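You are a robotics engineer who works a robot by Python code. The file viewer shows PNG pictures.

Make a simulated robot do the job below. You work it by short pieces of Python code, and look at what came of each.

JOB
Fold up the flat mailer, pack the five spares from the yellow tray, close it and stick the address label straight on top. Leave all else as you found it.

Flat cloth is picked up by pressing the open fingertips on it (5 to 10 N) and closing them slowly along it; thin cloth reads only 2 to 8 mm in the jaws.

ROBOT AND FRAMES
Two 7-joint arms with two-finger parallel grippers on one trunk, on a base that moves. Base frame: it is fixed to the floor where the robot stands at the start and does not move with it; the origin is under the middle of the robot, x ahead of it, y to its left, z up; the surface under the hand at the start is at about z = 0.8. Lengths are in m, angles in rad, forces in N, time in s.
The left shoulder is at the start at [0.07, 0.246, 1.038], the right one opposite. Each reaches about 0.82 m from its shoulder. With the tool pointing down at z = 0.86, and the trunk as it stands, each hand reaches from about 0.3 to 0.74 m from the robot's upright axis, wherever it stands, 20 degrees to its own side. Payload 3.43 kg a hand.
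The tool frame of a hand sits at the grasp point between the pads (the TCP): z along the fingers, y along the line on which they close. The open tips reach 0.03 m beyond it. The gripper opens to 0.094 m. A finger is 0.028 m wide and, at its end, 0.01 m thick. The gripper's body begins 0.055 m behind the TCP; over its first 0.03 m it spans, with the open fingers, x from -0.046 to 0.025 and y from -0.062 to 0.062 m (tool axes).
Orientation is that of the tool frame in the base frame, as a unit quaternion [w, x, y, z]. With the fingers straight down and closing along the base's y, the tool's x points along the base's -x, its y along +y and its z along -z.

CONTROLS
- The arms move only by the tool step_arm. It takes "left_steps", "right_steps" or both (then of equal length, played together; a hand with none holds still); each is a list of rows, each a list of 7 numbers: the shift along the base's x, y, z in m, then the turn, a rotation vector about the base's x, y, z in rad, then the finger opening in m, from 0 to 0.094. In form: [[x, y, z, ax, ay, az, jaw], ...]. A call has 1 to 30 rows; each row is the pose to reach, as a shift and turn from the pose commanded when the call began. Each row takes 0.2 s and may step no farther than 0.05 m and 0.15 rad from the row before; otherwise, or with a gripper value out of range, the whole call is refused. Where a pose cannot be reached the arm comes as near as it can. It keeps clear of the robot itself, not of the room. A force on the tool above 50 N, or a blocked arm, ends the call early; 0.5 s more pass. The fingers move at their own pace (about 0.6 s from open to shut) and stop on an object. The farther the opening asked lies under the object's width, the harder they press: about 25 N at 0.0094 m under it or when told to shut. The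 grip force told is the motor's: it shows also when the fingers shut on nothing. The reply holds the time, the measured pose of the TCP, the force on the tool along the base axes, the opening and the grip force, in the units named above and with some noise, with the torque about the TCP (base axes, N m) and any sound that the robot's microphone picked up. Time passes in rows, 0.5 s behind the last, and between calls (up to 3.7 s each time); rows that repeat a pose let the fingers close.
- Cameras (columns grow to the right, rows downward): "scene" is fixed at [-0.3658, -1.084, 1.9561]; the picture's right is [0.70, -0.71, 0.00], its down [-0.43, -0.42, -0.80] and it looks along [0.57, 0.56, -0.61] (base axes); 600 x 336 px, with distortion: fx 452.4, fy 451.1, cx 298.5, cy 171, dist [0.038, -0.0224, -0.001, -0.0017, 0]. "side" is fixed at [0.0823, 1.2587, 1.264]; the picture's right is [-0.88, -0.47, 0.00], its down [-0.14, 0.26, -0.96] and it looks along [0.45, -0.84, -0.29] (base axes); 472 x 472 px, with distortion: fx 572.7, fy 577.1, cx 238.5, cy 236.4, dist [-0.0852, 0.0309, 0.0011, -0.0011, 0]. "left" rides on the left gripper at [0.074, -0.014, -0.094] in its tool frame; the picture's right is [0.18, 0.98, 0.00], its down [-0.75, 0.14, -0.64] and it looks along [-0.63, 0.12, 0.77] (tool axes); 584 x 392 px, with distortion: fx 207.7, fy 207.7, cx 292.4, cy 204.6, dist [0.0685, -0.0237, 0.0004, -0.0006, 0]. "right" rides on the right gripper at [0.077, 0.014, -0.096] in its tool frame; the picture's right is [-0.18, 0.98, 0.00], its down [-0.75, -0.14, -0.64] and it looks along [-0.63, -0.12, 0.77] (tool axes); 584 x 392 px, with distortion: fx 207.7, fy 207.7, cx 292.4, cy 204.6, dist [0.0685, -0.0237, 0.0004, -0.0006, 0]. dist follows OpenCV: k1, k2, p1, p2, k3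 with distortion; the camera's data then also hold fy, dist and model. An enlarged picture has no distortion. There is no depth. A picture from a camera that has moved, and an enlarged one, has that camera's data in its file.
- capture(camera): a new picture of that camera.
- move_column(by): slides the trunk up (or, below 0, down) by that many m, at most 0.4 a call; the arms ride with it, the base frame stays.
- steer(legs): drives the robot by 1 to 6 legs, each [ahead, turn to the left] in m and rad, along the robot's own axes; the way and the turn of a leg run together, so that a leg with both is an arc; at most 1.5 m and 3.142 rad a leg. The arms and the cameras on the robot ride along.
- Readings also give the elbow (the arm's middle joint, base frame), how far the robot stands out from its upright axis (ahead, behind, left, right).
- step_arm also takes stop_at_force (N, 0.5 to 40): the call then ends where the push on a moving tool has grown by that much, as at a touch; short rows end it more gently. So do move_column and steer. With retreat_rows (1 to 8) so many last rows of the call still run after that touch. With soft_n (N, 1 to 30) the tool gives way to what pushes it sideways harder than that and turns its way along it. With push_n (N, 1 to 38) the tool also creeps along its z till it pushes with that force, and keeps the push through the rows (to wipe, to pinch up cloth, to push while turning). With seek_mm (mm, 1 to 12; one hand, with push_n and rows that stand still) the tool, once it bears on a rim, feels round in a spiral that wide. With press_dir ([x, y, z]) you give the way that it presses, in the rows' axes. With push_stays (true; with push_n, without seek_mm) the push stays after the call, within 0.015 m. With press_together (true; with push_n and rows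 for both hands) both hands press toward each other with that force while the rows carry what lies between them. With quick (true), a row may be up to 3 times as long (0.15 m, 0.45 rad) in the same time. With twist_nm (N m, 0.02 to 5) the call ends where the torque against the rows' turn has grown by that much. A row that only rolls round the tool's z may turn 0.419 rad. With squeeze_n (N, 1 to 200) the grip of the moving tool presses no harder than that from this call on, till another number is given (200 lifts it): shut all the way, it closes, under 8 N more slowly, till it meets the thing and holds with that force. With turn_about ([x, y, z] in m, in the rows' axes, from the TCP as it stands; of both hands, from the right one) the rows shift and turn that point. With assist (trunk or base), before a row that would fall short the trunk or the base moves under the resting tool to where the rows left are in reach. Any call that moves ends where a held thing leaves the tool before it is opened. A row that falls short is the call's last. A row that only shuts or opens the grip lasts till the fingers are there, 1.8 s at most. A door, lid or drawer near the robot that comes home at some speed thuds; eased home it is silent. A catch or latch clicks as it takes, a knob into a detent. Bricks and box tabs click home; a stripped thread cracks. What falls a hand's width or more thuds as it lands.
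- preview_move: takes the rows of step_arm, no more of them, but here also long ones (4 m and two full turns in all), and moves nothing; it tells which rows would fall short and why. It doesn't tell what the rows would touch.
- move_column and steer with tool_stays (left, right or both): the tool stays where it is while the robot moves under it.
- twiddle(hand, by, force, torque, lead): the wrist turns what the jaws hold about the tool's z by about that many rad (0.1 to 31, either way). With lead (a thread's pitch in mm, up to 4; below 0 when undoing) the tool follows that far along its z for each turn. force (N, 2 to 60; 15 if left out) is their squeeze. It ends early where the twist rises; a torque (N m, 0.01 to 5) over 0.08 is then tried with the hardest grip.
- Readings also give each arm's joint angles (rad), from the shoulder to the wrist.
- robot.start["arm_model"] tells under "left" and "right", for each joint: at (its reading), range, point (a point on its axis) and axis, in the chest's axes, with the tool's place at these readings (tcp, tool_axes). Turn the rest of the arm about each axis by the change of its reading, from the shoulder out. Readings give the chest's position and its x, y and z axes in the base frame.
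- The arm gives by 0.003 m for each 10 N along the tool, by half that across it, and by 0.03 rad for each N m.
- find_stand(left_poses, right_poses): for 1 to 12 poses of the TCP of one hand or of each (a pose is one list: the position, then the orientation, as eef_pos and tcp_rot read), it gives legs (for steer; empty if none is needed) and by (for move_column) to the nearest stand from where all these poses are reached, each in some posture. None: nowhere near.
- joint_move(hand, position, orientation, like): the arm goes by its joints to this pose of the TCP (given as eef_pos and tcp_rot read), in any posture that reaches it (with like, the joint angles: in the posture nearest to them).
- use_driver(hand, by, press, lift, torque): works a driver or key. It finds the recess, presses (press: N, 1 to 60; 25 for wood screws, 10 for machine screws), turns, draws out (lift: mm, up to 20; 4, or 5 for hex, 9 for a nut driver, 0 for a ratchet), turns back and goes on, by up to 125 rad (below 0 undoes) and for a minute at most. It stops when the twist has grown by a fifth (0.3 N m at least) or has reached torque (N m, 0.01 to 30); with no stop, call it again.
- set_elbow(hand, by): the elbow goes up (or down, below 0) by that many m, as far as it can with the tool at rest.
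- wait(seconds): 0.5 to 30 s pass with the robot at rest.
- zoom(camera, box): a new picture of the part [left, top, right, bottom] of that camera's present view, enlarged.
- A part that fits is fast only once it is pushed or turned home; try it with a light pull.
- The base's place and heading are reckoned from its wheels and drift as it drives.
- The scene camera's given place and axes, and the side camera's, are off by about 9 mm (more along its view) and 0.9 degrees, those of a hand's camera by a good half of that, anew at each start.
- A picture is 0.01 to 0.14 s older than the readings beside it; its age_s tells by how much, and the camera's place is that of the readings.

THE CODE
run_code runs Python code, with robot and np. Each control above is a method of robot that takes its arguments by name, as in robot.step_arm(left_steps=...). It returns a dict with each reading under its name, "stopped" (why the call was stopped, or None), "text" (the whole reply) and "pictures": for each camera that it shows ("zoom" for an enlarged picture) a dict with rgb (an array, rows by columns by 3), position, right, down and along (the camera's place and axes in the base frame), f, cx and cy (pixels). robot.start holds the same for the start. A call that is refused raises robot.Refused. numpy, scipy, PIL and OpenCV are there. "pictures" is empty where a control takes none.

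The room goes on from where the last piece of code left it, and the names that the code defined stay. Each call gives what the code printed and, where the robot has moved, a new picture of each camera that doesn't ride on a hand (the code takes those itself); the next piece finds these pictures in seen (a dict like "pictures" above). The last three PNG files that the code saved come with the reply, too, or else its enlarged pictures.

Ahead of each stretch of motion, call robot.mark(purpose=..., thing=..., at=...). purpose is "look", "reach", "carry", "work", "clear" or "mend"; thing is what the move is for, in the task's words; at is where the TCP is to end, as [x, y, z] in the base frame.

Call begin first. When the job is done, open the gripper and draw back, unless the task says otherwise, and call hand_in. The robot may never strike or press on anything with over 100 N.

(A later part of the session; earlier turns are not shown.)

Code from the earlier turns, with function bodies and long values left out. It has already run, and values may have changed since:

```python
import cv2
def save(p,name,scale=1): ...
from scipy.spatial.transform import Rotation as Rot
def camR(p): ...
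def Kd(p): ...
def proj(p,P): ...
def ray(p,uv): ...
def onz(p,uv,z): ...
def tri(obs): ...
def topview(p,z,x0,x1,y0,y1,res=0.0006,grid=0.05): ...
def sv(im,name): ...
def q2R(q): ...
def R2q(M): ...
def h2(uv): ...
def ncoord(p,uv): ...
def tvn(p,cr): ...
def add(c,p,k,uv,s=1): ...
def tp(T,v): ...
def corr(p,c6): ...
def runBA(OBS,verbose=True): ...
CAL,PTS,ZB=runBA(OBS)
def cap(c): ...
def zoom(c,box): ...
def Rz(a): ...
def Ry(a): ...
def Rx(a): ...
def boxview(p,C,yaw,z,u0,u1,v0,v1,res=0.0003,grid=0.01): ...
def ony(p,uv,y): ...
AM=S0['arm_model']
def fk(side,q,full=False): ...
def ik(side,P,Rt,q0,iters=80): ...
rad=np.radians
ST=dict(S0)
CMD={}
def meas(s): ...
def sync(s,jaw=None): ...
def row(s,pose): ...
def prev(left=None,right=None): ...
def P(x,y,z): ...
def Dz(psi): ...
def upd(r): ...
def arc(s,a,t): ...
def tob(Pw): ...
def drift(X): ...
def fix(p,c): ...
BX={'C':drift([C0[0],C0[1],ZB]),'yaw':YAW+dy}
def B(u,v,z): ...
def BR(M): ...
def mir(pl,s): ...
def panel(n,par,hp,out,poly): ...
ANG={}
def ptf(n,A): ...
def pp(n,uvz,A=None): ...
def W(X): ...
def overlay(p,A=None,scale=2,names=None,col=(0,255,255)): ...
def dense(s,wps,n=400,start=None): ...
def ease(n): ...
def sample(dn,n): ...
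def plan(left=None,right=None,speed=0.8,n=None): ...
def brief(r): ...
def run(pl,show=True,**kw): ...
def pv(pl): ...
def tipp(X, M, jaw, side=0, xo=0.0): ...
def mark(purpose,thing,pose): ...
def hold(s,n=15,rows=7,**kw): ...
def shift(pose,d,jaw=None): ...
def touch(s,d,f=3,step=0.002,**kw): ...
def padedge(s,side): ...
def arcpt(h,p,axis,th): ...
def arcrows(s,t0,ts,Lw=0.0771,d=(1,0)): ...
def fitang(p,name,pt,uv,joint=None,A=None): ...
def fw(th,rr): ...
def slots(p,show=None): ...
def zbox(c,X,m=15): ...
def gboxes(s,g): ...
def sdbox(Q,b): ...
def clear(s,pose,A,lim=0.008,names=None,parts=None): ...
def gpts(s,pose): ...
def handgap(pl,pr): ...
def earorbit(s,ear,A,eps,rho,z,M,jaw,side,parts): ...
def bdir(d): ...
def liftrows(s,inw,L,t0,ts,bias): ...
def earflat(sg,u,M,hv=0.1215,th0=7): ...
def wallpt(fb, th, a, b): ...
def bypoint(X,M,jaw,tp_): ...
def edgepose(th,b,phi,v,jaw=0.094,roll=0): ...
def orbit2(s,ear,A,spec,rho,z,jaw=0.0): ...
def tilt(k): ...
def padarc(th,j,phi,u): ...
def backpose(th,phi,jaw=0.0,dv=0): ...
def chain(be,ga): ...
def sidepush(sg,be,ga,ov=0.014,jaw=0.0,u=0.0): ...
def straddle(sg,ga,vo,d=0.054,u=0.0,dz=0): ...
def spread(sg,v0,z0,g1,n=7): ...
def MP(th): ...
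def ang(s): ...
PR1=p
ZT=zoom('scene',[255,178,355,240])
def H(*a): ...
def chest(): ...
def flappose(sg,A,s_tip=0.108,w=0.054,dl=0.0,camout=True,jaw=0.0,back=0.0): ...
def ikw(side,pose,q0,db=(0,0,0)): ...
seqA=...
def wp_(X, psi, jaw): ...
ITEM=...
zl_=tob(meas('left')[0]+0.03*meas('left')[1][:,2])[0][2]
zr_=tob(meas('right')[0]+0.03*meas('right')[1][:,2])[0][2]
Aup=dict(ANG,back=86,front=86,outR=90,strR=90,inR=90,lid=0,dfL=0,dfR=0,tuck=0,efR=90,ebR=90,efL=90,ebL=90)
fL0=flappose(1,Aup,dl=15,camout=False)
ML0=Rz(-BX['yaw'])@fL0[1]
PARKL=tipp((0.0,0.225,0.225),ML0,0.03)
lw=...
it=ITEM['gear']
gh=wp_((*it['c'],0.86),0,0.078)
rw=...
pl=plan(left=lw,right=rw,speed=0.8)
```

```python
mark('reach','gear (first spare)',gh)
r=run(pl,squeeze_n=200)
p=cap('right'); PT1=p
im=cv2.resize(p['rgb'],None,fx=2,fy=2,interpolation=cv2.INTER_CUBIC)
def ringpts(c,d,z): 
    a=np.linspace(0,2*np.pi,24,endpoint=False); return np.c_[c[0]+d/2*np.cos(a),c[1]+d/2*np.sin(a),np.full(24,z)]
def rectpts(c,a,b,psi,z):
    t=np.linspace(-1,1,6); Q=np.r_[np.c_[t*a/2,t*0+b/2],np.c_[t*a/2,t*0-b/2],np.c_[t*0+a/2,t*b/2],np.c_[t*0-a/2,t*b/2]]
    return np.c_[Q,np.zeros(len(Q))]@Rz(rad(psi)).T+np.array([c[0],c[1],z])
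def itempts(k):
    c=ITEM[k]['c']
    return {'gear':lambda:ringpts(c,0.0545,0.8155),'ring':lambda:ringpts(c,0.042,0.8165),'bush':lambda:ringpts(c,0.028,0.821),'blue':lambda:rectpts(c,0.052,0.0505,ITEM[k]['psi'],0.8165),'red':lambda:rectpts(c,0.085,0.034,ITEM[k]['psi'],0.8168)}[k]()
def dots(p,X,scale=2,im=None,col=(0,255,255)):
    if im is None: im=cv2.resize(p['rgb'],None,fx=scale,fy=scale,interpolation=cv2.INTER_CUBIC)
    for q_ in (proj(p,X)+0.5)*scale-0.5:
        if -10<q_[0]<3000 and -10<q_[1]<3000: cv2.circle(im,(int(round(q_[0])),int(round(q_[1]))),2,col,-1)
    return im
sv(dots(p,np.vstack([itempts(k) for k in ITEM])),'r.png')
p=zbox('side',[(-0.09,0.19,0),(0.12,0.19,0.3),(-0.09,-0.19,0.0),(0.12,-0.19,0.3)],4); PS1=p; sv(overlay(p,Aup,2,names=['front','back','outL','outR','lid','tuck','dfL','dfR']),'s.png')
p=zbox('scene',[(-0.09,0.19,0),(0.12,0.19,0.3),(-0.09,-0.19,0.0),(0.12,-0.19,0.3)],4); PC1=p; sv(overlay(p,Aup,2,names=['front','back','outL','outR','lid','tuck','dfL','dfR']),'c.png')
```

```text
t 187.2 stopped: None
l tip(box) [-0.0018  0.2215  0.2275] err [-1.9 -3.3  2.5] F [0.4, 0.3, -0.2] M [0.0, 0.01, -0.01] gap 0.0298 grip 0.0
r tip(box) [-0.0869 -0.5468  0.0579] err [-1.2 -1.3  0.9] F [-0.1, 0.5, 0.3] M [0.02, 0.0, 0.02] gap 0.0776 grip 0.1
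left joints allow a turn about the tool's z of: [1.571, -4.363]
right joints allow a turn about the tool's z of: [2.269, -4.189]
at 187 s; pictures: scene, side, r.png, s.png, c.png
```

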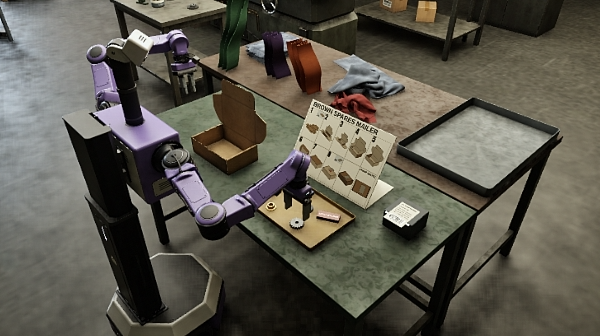

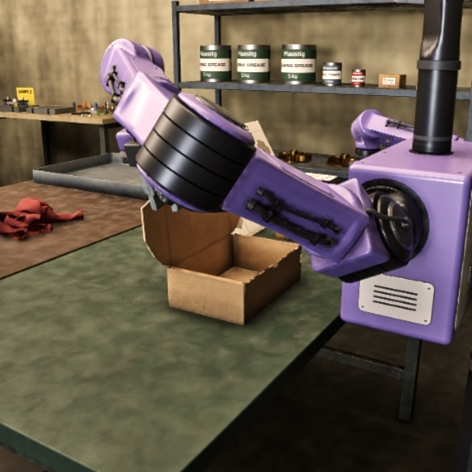

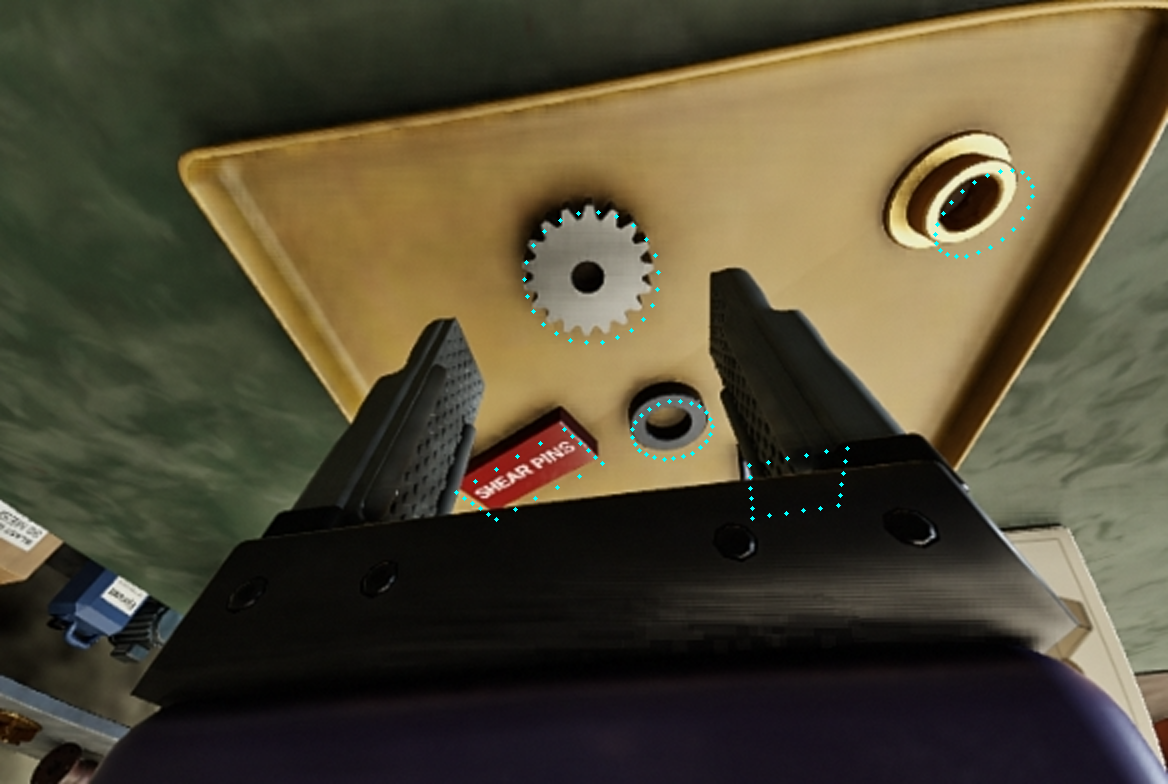

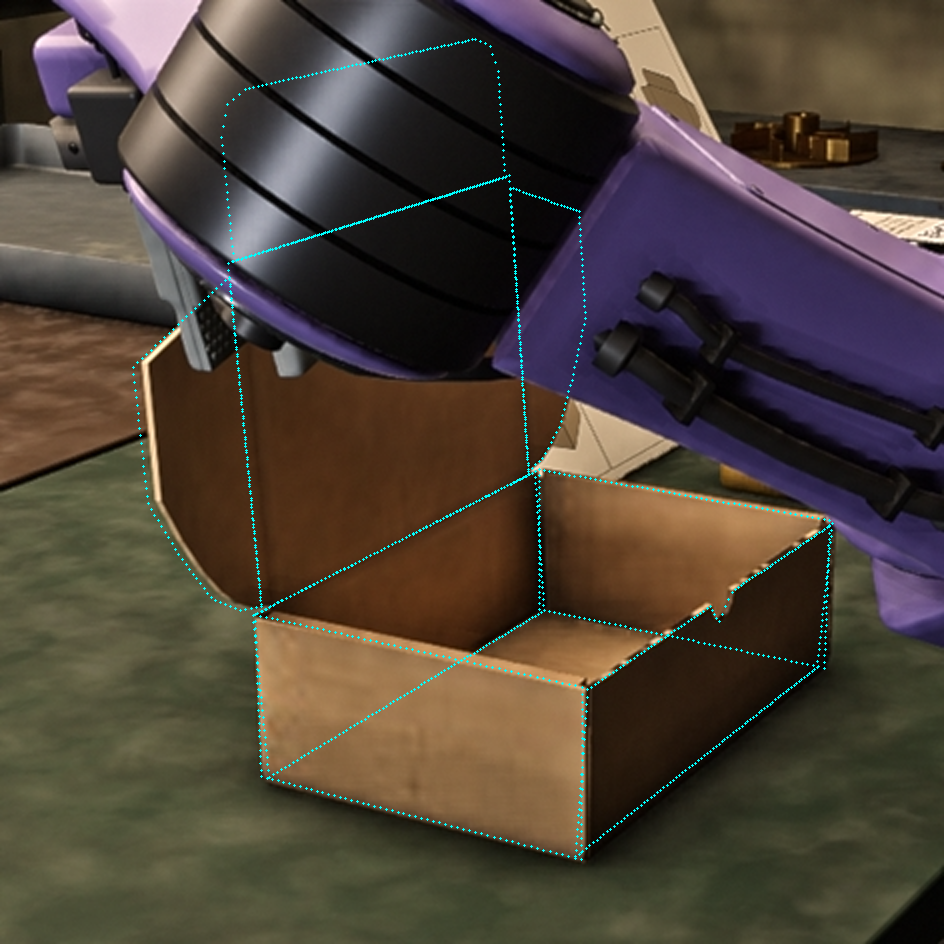

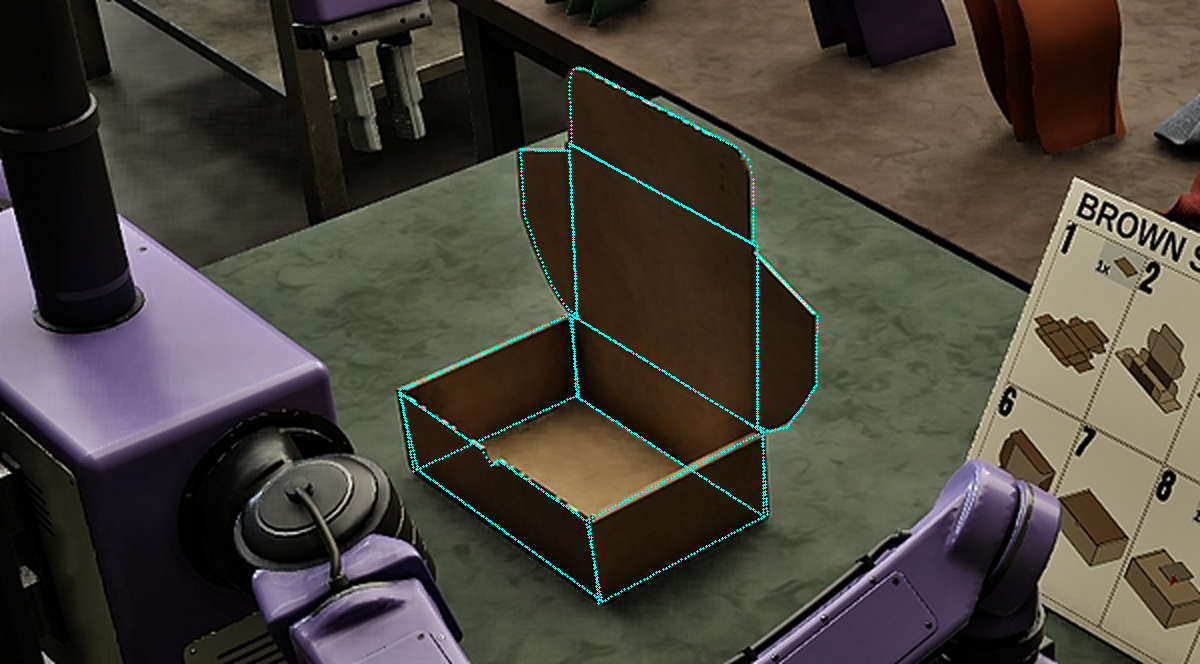

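```python
for nm,a,b in(('gear',(512,474),(588,277)),('bush',(236,281),(970,201)),('ring',(630,314),(669,422)),('red Np',(720,404),(557,417)),('red Fp',(748,343),(596,452))):
    X,e=tri([(ZT,H(*a)),(PT1,H(*b))]); print(nm,X.round(4),e)
# the fingertips in the same picture, as a check of the hand camera
pm,Rm=meas('right'); g=ST['right_finger_gap']
X=np.array([pm+Rm@np.array([x,y,0.03]) for y in(-g/2,g/2) for x in(0.014,0,-0.014)])
z=zoom('right',[190,80,400,240]); im=dots(z,X); im=dots(z,itempts('gear'),im=im,col=(255,0,255)); sv(im,'r.png')
print(CAL)
```

```text
gear [ 0.4952 -0.2401  0.8178] [0.0014, 0.0014]
bush [ 0.487  -0.1149  0.8335] [0.0016, 0.0016]
ring [ 0.5844 -0.2114  0.8143] [0.0026, 0.0026]
red Np [ 0.5678 -0.269   0.818 ] [0.0035, 0.0035]
red Fp [ 0.6001 -0.2534  0.8155] [0.0036, 0.0036]
{'scene': array([-0.0009,  0.0042, -0.0022, -0.0085, -0.0061, -0.003 ]), 'side': array([ 0.0009, -0.0016,  0.0032,  0.0117,  0.0051,  0.0032]), 'left': array([ 0.0015, -0.0031, -0.0161,  0.0029, -0.0003, -0.0007]), 'right': array([-0.0025,  0.0025,  0.0127,  0.0045,  0.0012, -0.0002])}
at 187 s; pictures: r.png
```

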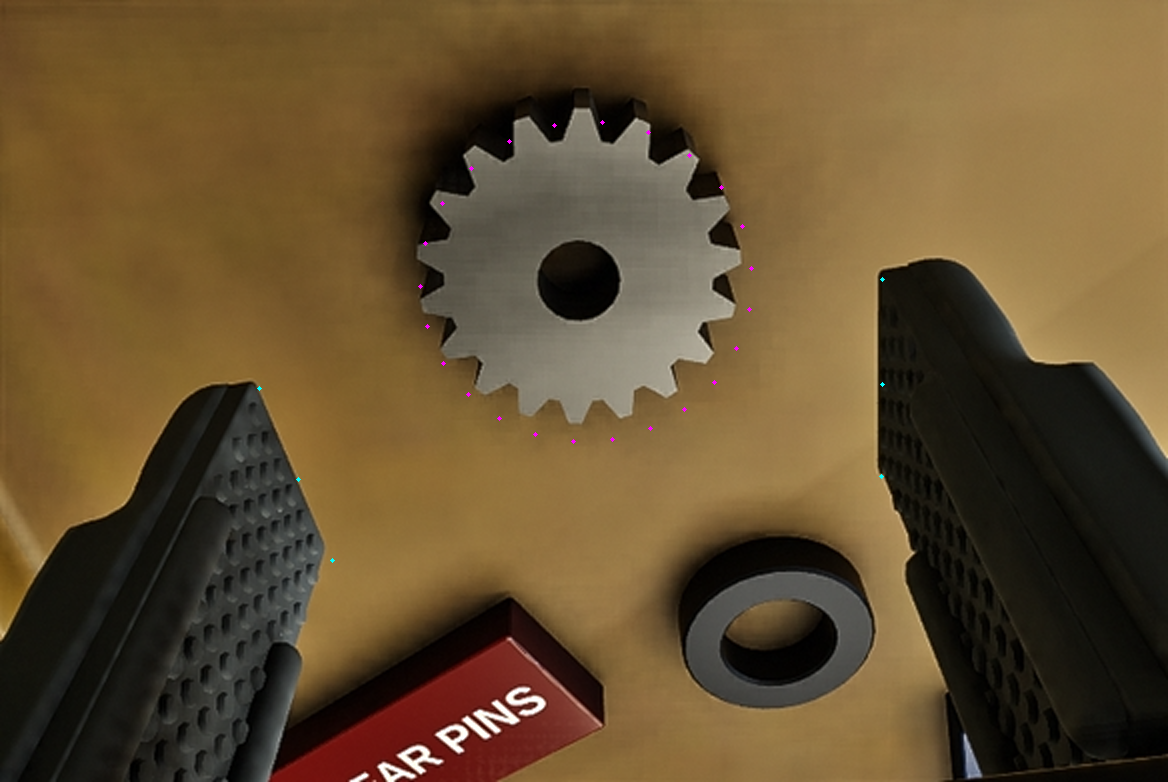

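```python
for k in ITEM: ITEM[k]['c']=(ITEM[k]['c'][0]-0.0015,ITEM[k]['c'][1]-0.0003)
def grasp_pose(k,extra=0.022,dz=0): it=ITEM[k]; return wp_((*it['c'],it['z']+dz),it['psi'],min(0.094,it['w']+extra))
def place_pose(k,jaw=0.0,dz=0): it=ITEM[k]; return tipp((*it['to'],it['z']-0.803+0.0003+dz),Dz(0),jaw)
def carry(k):
    it=ITEM[k]; g=grasp_pose(k); c=CMD['right']; P=place_pose(k); u,v=it['to']
    gb=tob(c[0])[0]; ps=it['psi']
    f=lambda t:Dz((ps+1.4)*t)
    w=[shift(c,(0,0,0.035),0.0),tipp((0.65*gb[0]+0.35*min(u,0.01),0.6*gb[1]+0.4*-0.2,0.088),f(0.6),0.0),tipp((min(u,0.012),-0.185,0.103),f(0.12),0.0),tipp((u,min(v-0.012,-0.5*0.125+0.5*v),0.101),Dz(0),0.0),tipp((u,v,0.055),Dz(0),0.0),P]
    return w
def chk(pl,A,lim=0.004,s='right'):
    bad=[(i,c) for i,ps in enumerate(pl[s]) for c in clear(s,ps,A,lim) if c[0]!='base']
    return bad
g=grasp_pose('gear')
mark('reach','gear (first spare)',g)
r=run(plan(right=[g],speed=0.5))
z=zoom('right',[190,80,400,240]); save(z,'r.png',1)
keep=CMD['right']; pl=plan(right=carry('gear'),speed=0.85)
for ps in pl['right']: print(tob(ps[0]+0.03*ps[1][:,2])[0].round(3))
print(chk({'right':[(a,b,0.055) for a,b,_ in pl['right']]},Aup),pv(pl))
```

```text
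t 188.2 stopped: None
l tip(box) [-0.0016  0.2215  0.2276] err [-1.7 -3.3  2.6] F [0.1, -0.2, -0.3] M [-0.02, 0.03, -0.01] gap 0.0298 grip 0.1
r tip(box) [-0.0889 -0.5452  0.0054] err [-1.6  0.6  1.9] F [0.8, 0.4, 0.6] M [-0.03, 0.02, 0.0] gap 0.0776 grip 0.1
right joints allow a turn about the tool's z of: [2.443, -4.014]
[-0.087 -0.546  0.011]
[-0.087 -0.546  0.027]
[-0.086 -0.541  0.046]
[-0.077 -0.505  0.064]
[-0.068 -0.466  0.076]
[-0.058 -0.426  0.085]
[-0.047 -0.386  0.09 ]
[-0.035 -0.347  0.095]
[-0.021 -0.307  0.098]
[-0.008 -0.267  0.101]
[ 0.003 -0.227  0.102]
[ 0.012 -0.186  0.103]
[ 0.018 -0.145  0.103]
[ 0.024 -0.104  0.102]
[ 0.026 -0.062  0.1  ]
[ 0.026 -0.025  0.082]
[ 0.026 -0.008  0.046]
[ 0.026 -0.008  0.016]
[ 0.026 -0.008  0.004]
[] every row is in reach
at 188 s; pictures: scene, side, r.png
```

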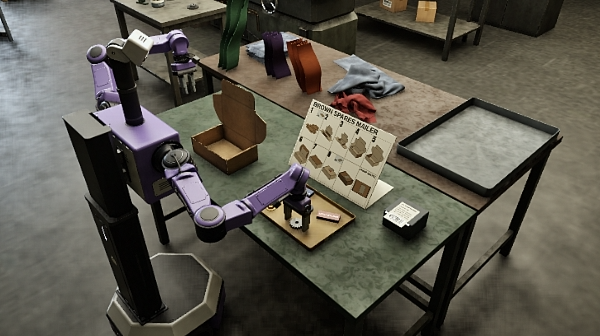

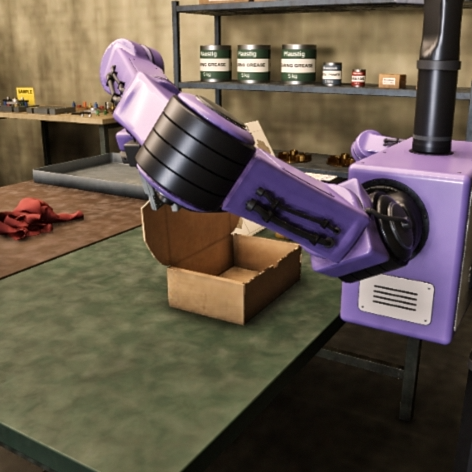

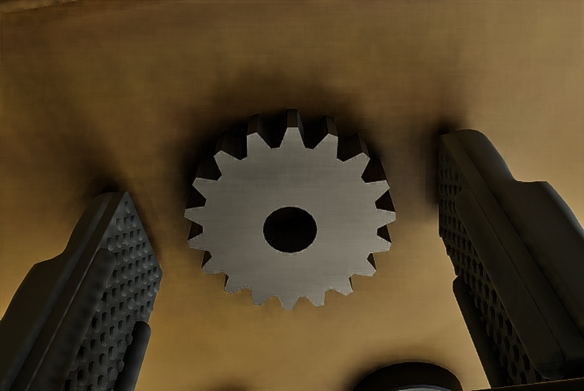

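```python
def grip_and_carry(k,speed=0.85):
    c=CMD['right']; pl=plan(right=carry(k),speed=speed)
    rows=[(c[0],c[1],0.0)]+[(a,b,0.0) for a,b,_ in pl['right']]
    mark('carry',{'gear':'gear','blue':'box of seals','red':'box of shear pins','ring':'black ring','bush':'brass bushing'}[k]+' (spare)',rows[-1])
    return run({'right':rows})
r=grip_and_carry('gear')
z=zoom('right',[150,40,440,260]); save(z,'r.png',1.5)
```

```text
t 193.0 stopped: None
l tip(box) [-0.0002  0.2218  0.2279] err [-0.2 -3.   2.9] F [0.0, 0.1, -0.6] M [-0.02, 0.0, -0.01] gap 0.0298 grip 0.2
r tip(box) [ 0.0254 -0.008   0.0038] err [-0.5  0.   0. ] F [0.1, 0.2, -0.9] M [-0.01, 0.0, -0.01] gap 0.0518 grip 24.6
right joints allow a turn about the tool's z of: [2.094, -5.411]
at 193 s; pictures: scene, side, r.png
```

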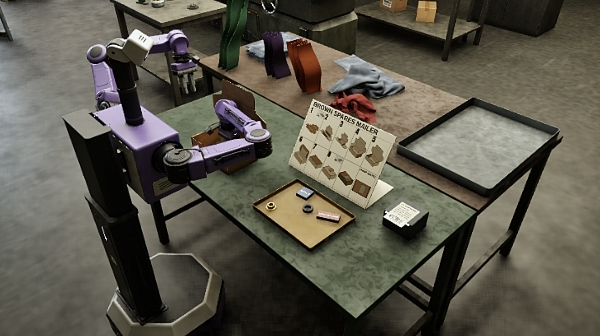

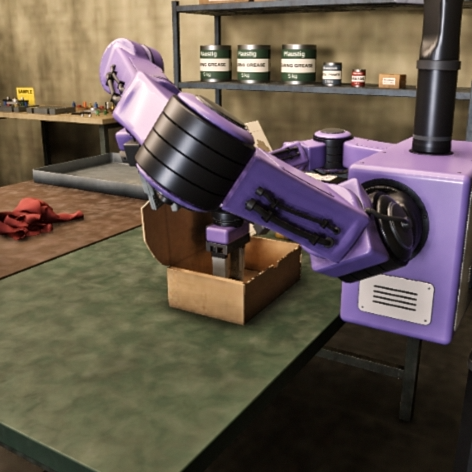

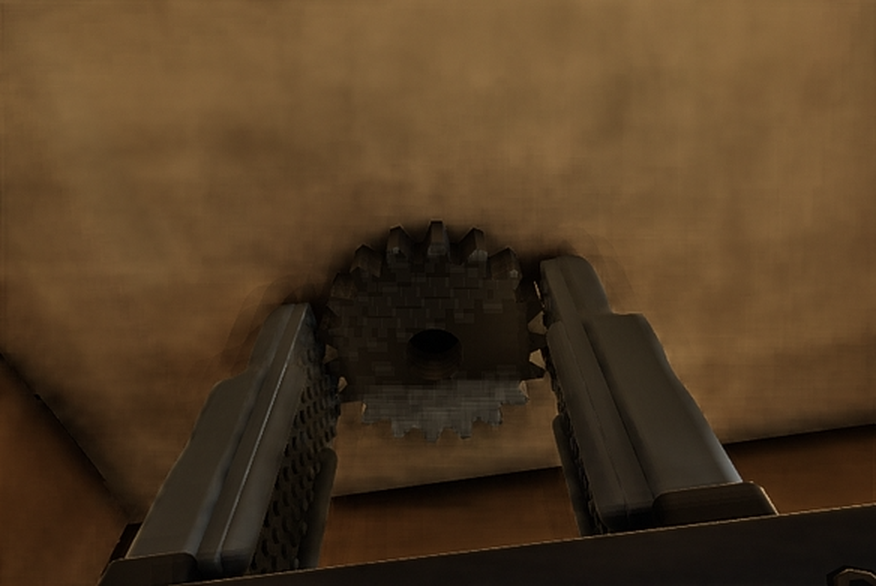

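```python
def release_and_reach(k0,k,speed=0.9,dz=-0.001):
    c=CMD['right']; j0=ITEM[k0]['w']+0.010; it=ITEM[k]; g=grasp_pose(k,dz=dz); u,v=ITEM[k0]['to']; gb=tob(g[0])[0]; ps=it['psi']
    f=lambda t:Dz((ps+1.4)*t); j1=g[2]
    w=[tipp((u,v,0.05),Dz(0),j0),tipp((min(u,0.02),min(v-0.015,-0.5*0.125+0.5*v) if v>-0.05 else v-0.004,0.098),Dz(0),j0),tipp((min(u,0.012),-0.19,0.102),f(0.2),0.5*(j0+j1)),tipp((0.75*gb[0]+0.25*min(u,0.01),0.75*gb[1]+0.25*-0.2,0.08),f(0.85),j1),shift(g,(0,0,0.035)),g]
    CMD['right']=(c[0],c[1],j0); pl=plan(right=w,speed=speed)
    rows=[(c[0],c[1],j0)]+pl['right']
    bad=chk({'right':rows},Aup,0.003); t=pv({'right':rows})
    CMD['right']=c
    if bad or 'every row' not in t: print(bad,t); return None
    mark('reach',{'gear':'gear','blue':'box of seals','red':'box of shear pins','ring':'black ring','bush':'brass bushing'}[k]+' (spare)',g)
    return run({'right':rows})
r=release_and_reach('gear','blue')
z=zoom('right',[150,40,440,260]); save(z,'r.png',1.5)
```

```text
t 197.0 stopped: None
l tip(box) [-0.0003  0.2217  0.228 ] err [-0.4 -3.2  3. ] F [-0.2, 0.2, 0.4] M [0.0, 0.02, 0.0] gap 0.0298 grip 0.3
r tip(box) [ 0.0539 -0.446   0.0044] err [-2.2 -0.7  1.9] F [-0.1, 0.8, -1.0] M [0.0, 0.04, -0.01] gap 0.0717 grip 0.0
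right joints allow a turn about the tool's z of: [2.094, -3.84]
at 197 s; pictures: scene, side, r.png
```

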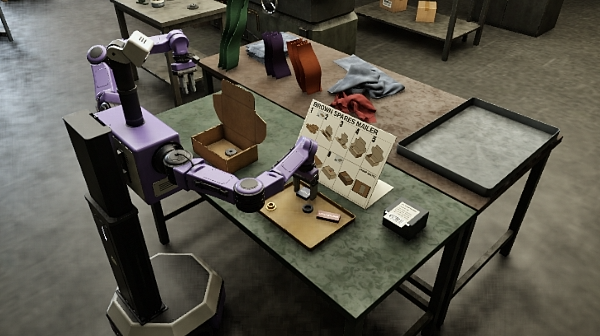

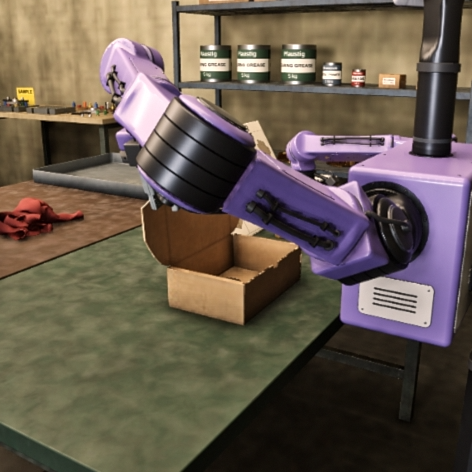

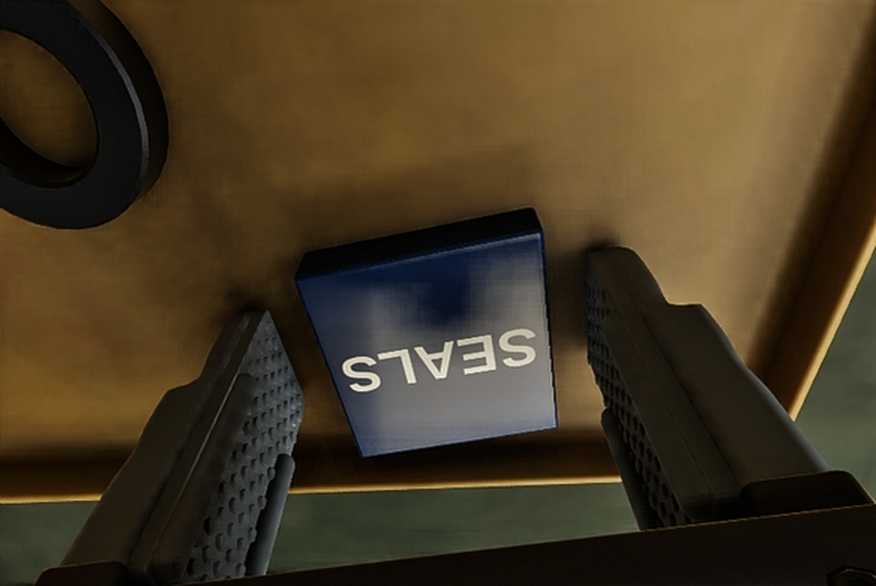

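```python
pl=plan(right=carry('blue'),speed=0.85); print(chk({'right':[(a,b,0.05) for a,b,_ in pl['right']]},Aup),pv(pl),min(handgap(meas('left')+(0.03,),q_)[0] for q_ in pl['right']))
r=grip_and_carry('blue')
z=zoom('right',[150,40,440,260]); save(z,'r.png',1.5)
```

```text
[] every row is in reach 66.3
t 201.8 stopped: None
l tip(box) [-0.0001  0.2222  0.2277] err [-0.1 -2.6  2.7] F [0.3, -0.2, 1.1] M [0.02, 0.02, -0.01] gap 0.0298 grip 0.1
r tip(box) [0.0197 0.0652 0.0065] err [-2.2  1.2  2.7] F [-0.4, 0.7, -0.5] M [0.03, -0.02, 0.06] gap 0.0508 grip 25.5
right joints allow a turn about the tool's z of: [1.745, -5.411]
at 202 s; pictures: scene, side, r.png
```

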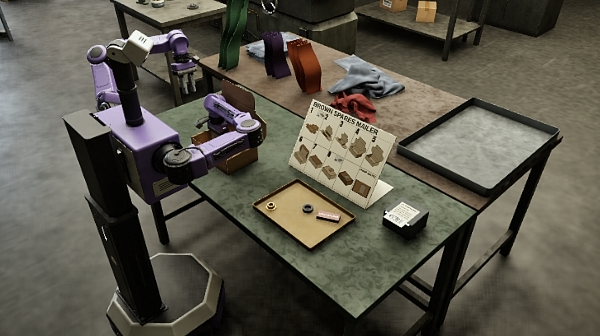

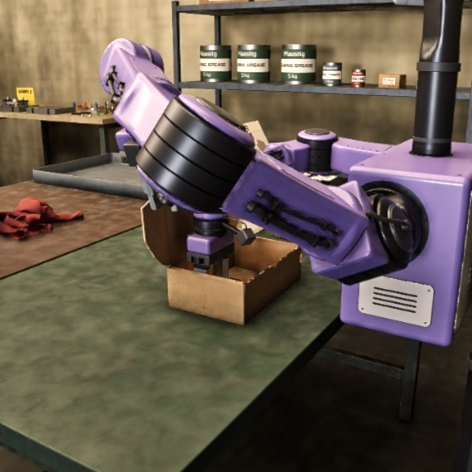

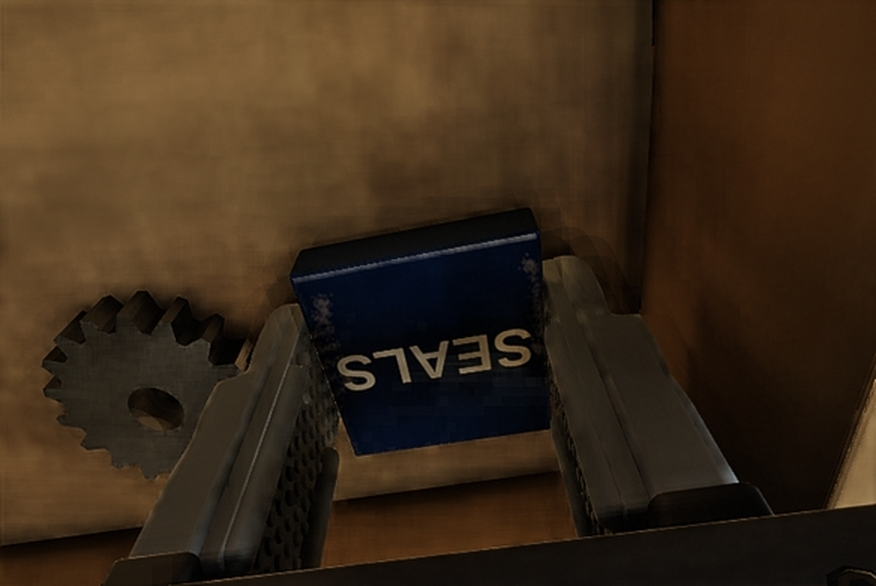

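```python
def release_and_reach(k0,k,speed=0.9,dz=-0.001,down=0.0):
    c0=CMD['right']; c=shift(c0,(0,0,-down)); j0=ITEM[k0]['w']+0.010; it=ITEM[k]; g=grasp_pose(k,dz=dz); u,v=ITEM[k0]['to']; gb=tob(g[0])[0]; ps=it['psi']
    f=lambda t:Dz((ps+1.4)*t); j1=g[2]
    w=[tipp((u,v,0.05),Dz(0),j0),tipp((min(u,0.02),min(v-0.015,-0.5*0.125+0.5*v) if v>-0.05 else v-0.004,0.098),Dz(0),j0),tipp((min(u,0.008),-0.19,0.102),f(0.15),0.5*(j0+j1)),tipp((0.75*gb[0]+0.25*min(u,0.01),0.75*gb[1]+0.25*-0.2,0.08),f(0.85),j1),shift(g,(0,0,0.035)),g]
    CMD['right']=(c[0],c[1],j0); pl=plan(right=w,speed=speed)
    rows=([c] if down else [])+[(c[0],c[1],j0)]+pl['right']
    bad=chk({'right':rows},Aup,0.003); CMD['right']=c0; t=pv({'right':rows})
    if bad or 'every row' not in t: print(bad,t); return None
    mark('reach',{'gear':'gear','blue':'box of seals','red':'box of shear pins','ring':'black ring','bush':'brass bushing'}[k]+' (spare)',g)
    return run({'right':rows})
def place_pose(k,jaw=0.0,dz=-0.0015): it=ITEM[k]; return tipp((*it['to'],it['z']-0.803+0.0003+dz),Dz(0),jaw)
r=release_and_reach('blue','red',down=0.0025)
z=zoom('right',[150,40,440,260]); save(z,'r.png',1.5)
```

```text
t 206.8 stopped: None
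l tip(box) [-0.      0.2219  0.2277] err [-0.1 -3.   2.7] F [0.3, 0.9, 0.3] M [0.02, 0.0, 0.0] gap 0.0298 grip 0.0
r tip(box) [ 0.0229 -0.5992  0.0028] err [-0.8  2.1  0.3] F [0.1, -1.2, -0.4] M [0.02, 0.02, 0.02] gap 0.0564 grip 0.1
right joints allow a turn about the tool's z of: [1.396, -4.538]
at 207 s; pictures: scene, side, r.png
```

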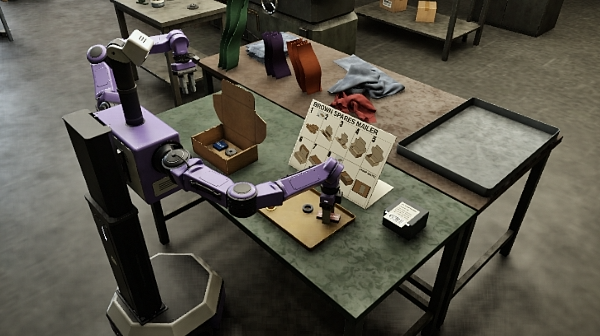

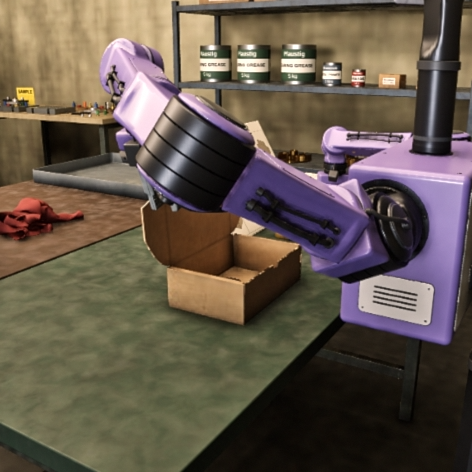

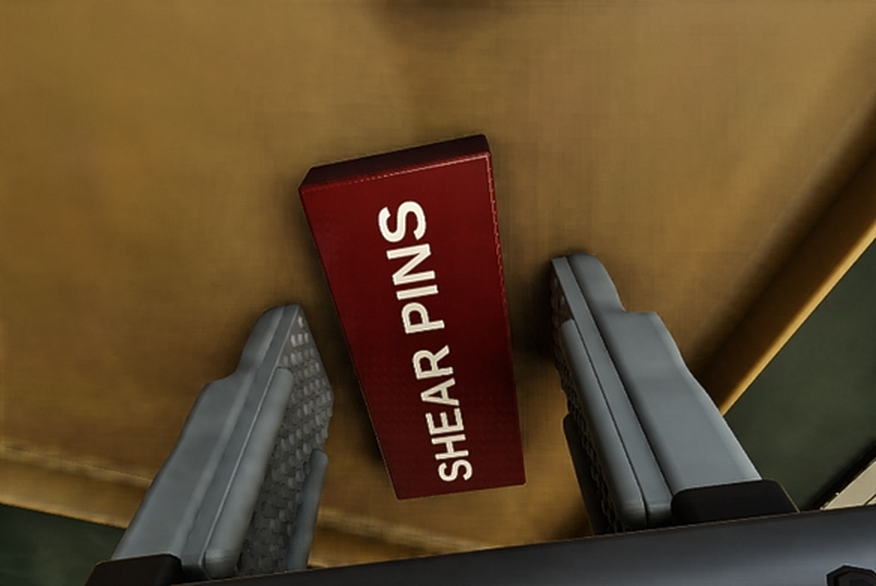

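```python
def carry(k):
    it=ITEM[k]; c=CMD['right']; P=place_pose(k); u,v=it['to']
    gb=tob(c[0])[0]; ps=it['psi']
    f=lambda t:Dz((ps+1.4)*t)
    return [shift(c,(0,0,0.035),0.0),tipp((0.65*gb[0]+0.35*min(u,0.01),0.6*gb[1]+0.4*-0.2,0.088),f(0.6),0.0),tipp((min(u,0.012),-0.185,0.106),f(0.08),0.0),tipp((u,min(v-0.012,-0.5*0.125+0.5*v) if v>-0.05 else v-0.008,0.103),Dz(0),0.0),tipp((u,v,0.06),Dz(0),0.0),P]
pl=plan(right=carry('red'),speed=0.8)
for ps in pl['right'][-8:]: print(tob(ps[0]+0.03*ps[1][:,2])[0].round(3))
bad=chk({'right':[(a,b,0.034) for a,b,_ in pl['right']]},Aup,0.006); print(bad,pv(pl))
if not bad:
    r=grip_and_carry('red',0.8)
    z=zoom('right',[150,20,480,260]); save(z,'r.png',1.5)
```

```text
[ 0.006 -0.21   0.106]
[ 0.005 -0.172  0.106]
[ 0.005 -0.133  0.106]
[ 0.005 -0.094  0.104]
[ 0.005 -0.073  0.08 ]
[ 0.005 -0.072  0.041]
[ 0.005 -0.072  0.014]
[ 0.005 -0.072  0.002]
[] every row is in reach
t 211.7 stopped: None
l tip(box) [0.0001 0.2218 0.2278] err [ 0.1 -3.   2.8] F [-0.6, 1.0, 1.0] M [0.0, 0.0, -0.02] gap 0.0298 grip 0.1
r tip(box) [ 0.005  -0.0717  0.0036] err [0.1 0.2 1.3] F [-0.2, -0.3, -0.6] M [0.02, 0.02, -0.02] gap 0.0355 grip 25.0
right joints allow a turn about the tool's z of: [2.443, -5.411]
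at 212 s; pictures: scene, side, r.png
```

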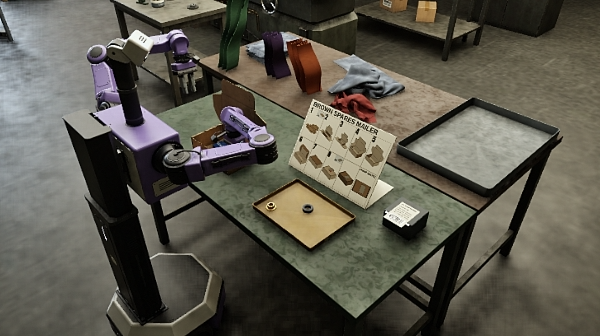

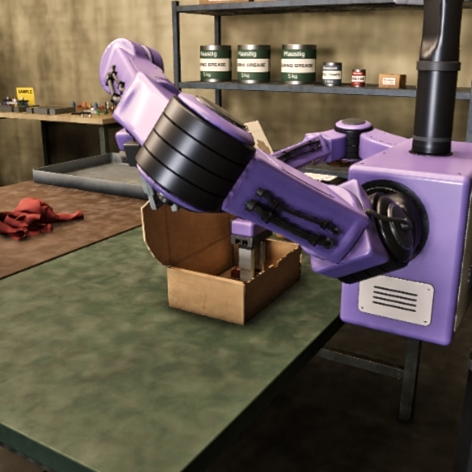

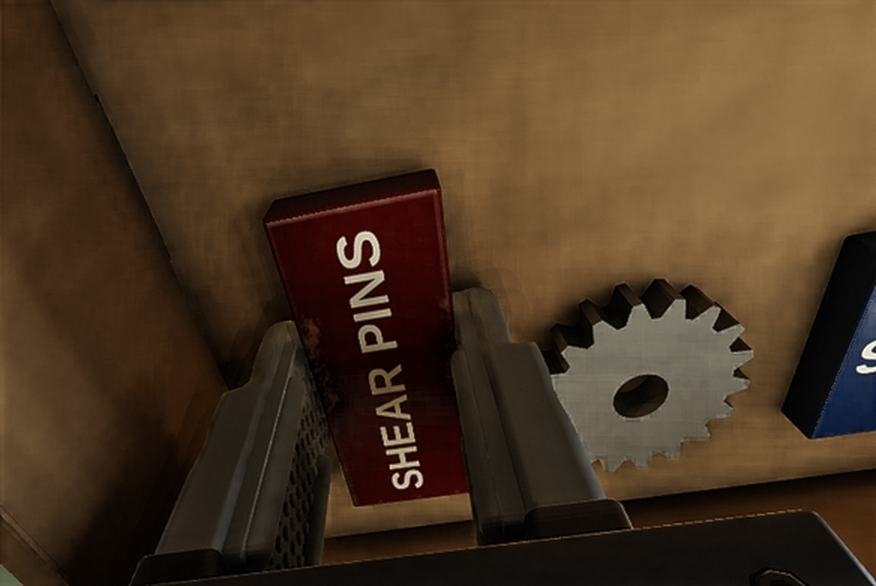

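```python
ITEM['red']['w']=0.0355
r=release_and_reach('red','ring')
z=zoom('right',[150,40,440,260]); save(z,'r.png',1.5)
```

```text
t 215.6 stopped: None
l tip(box) [-0.0001  0.2218  0.2278] err [-0.2 -3.1  2.8] F [-1.0, -0.3, 0.3] M [-0.02, -0.02, -0.02] gap 0.0298 grip 0.0
r tip(box) [-0.0015 -0.5166  0.0029] err [-1.5 -0.7  0.4] F [0.4, 0.1, -0.4] M [0.01, -0.02, 0.0] gap 0.0643 grip 0.0
right joints allow a turn about the tool's z of: [2.269, -3.665]
at 216 s; pictures: scene, side, r.png
```

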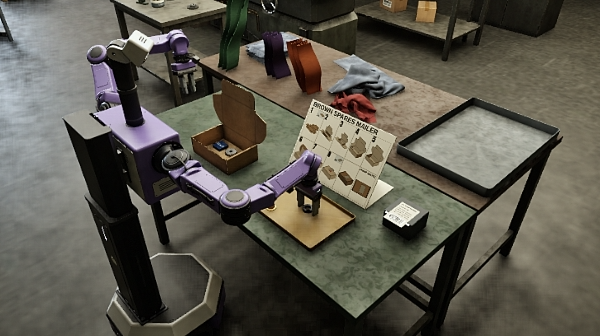

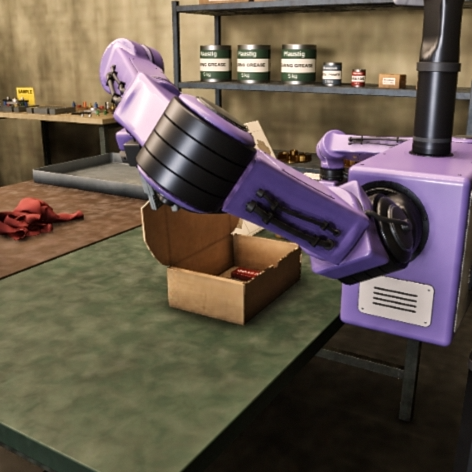

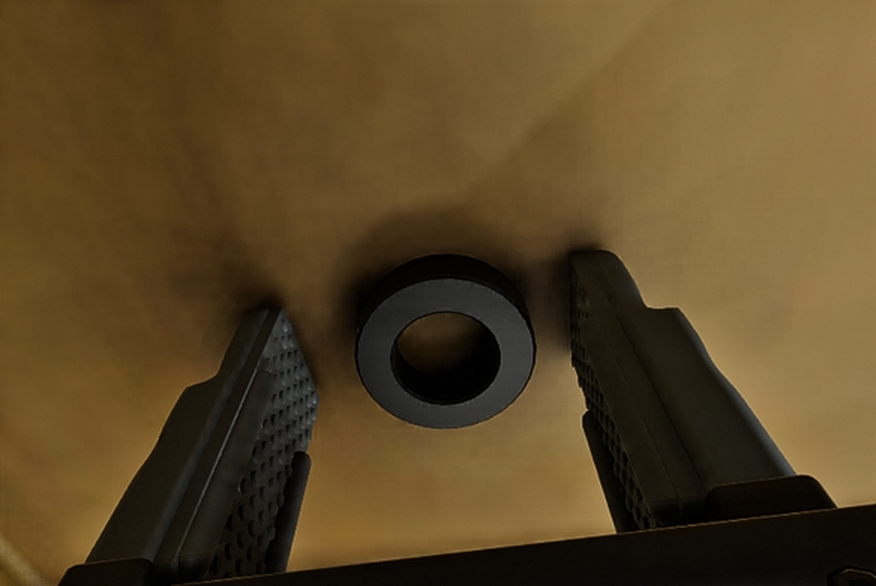

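```python
pl=plan(right=carry('ring'),speed=0.85)
bad=chk({'right':[(a,b,0.042) for a,b,_ in pl['right']]},Aup,0.005); t=pv(pl); print(bad,t)
if not bad and 'every row' in t:
    r=grip_and_carry('ring')
    z=zoom('right',[130,20,480,260]); save(z,'r.png',1.5)
```

```text
[] every row is in reach
t 220.2 stopped: None
l tip(box) [-0.      0.2221  0.2276] err [-0.1 -2.8  2.6] F [-0.3, -0.2, 0.7] M [0.02, 0.0, 0.0] gap 0.0298 grip 0.2
r tip(box) [-0.0319 -0.0078  0.0041] err [-0.7  2.1  1.8] F [0.2, -0.9, -1.1] M [0.0, -0.01, 0.0] gap 0.0412 grip 24.9
right joints allow a turn about the tool's z of: [2.094, -5.585]
at 220 s; pictures: scene, side, r.png
```

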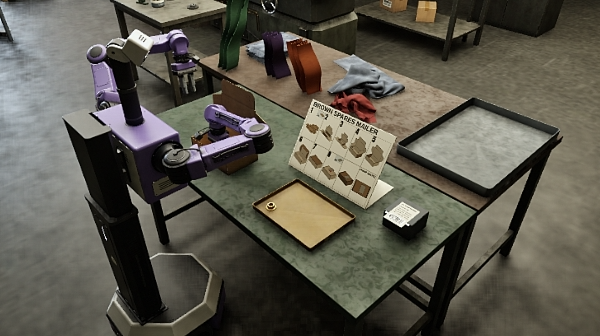

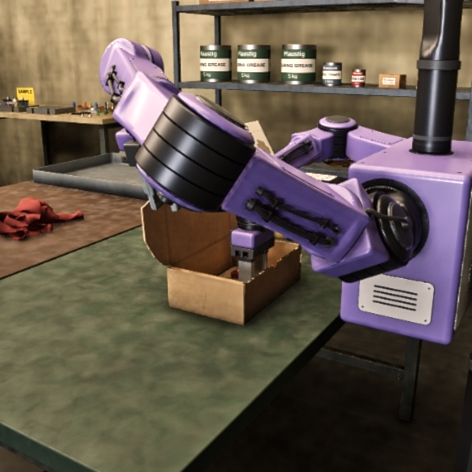

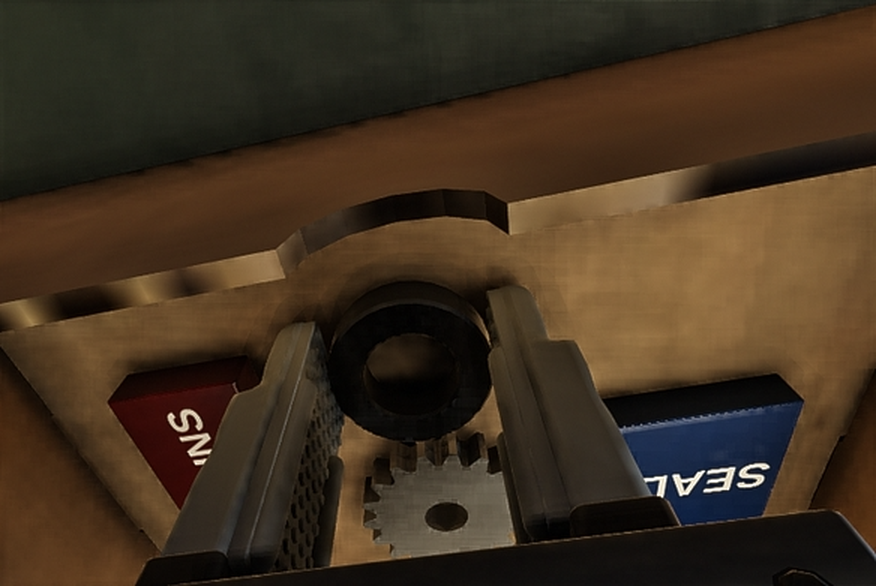

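```python
print(onz(ZT,H(60,277,200,195,500,22,52,292,240,440),0.824).round(3))
def grasp_pose(k,extra=0.018,dz=0): it=ITEM[k]; return wp_((*it['c'],it['z']+dz),it['psi'],min(0.094,it['w']+extra))
r=release_and_reach('ring','bush',dz=0.0)
z=zoom('right',[150,40,440,260]); save(z,'r.png',1.5)
```

```text
[[ 0.452 -0.058  0.824]
 [ 0.518 -0.06   0.824]
 [ 0.667 -0.066  0.824]
 [ 0.445 -0.062  0.824]
 [ 0.439 -0.166  0.824]]
t 224.0 stopped: None
l tip(box) [-0.0002  0.2219  0.2278] err [-0.3 -3.   2.8] F [0.2, -0.1, 0.0] M [-0.03, 0.02, 0.01] gap 0.0298 grip 0.1
r tip(box) [-0.0915 -0.4059  0.0085] err [-0.8  2.2  1. ] F [-0.3, 0.8, -0.1] M [-0.02, 0.0, -0.04] gap 0.0462 grip 0.0
right joints allow a turn about the tool's z of: [1.92, -4.538]
at 224 s; pictures: scene, side, r.png
```

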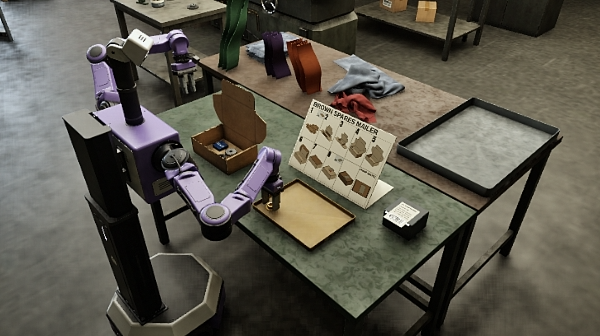

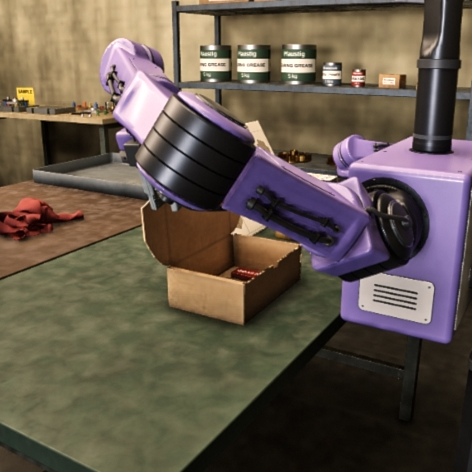

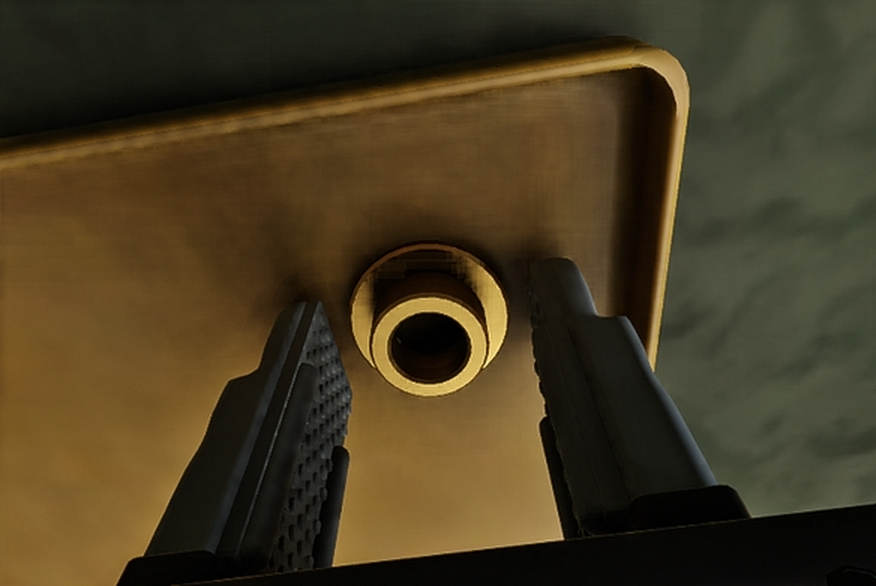

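```python
pl=plan(right=carry('bush'),speed=0.85)
bad=chk({'right':[(a,b,0.028) for a,b,_ in pl['right']]},Aup,0.005); t=pv(pl); print(bad,t,min(handgap(meas('left')+(0.03,),q_)[0] for q_ in pl['right']))
if not bad and 'every row' in t:
    r=grip_and_carry('bush')
    z=zoom('right',[130,20,480,260]); save(z,'r.png',1.5)
```

```text
[] every row is in reach 72.2
t 228.0 stopped: None
l tip(box) [-0.0001  0.2223  0.2276] err [-0.2 -2.6  2.6] F [0.1, 0.1, -0.4] M [-0.01, 0.01, 0.01] gap 0.0298 grip 0.1
r tip(box) [-0.0339  0.0552  0.0078] err [-1.9  0.1  1.5] F [0.2, 0.6, 1.0] M [0.02, 0.05, 0.01] gap 0.0253 grip 25.0
right joints allow a turn about the tool's z of: [1.745, -5.585]
at 228 s; pictures: scene, side, r.png
```

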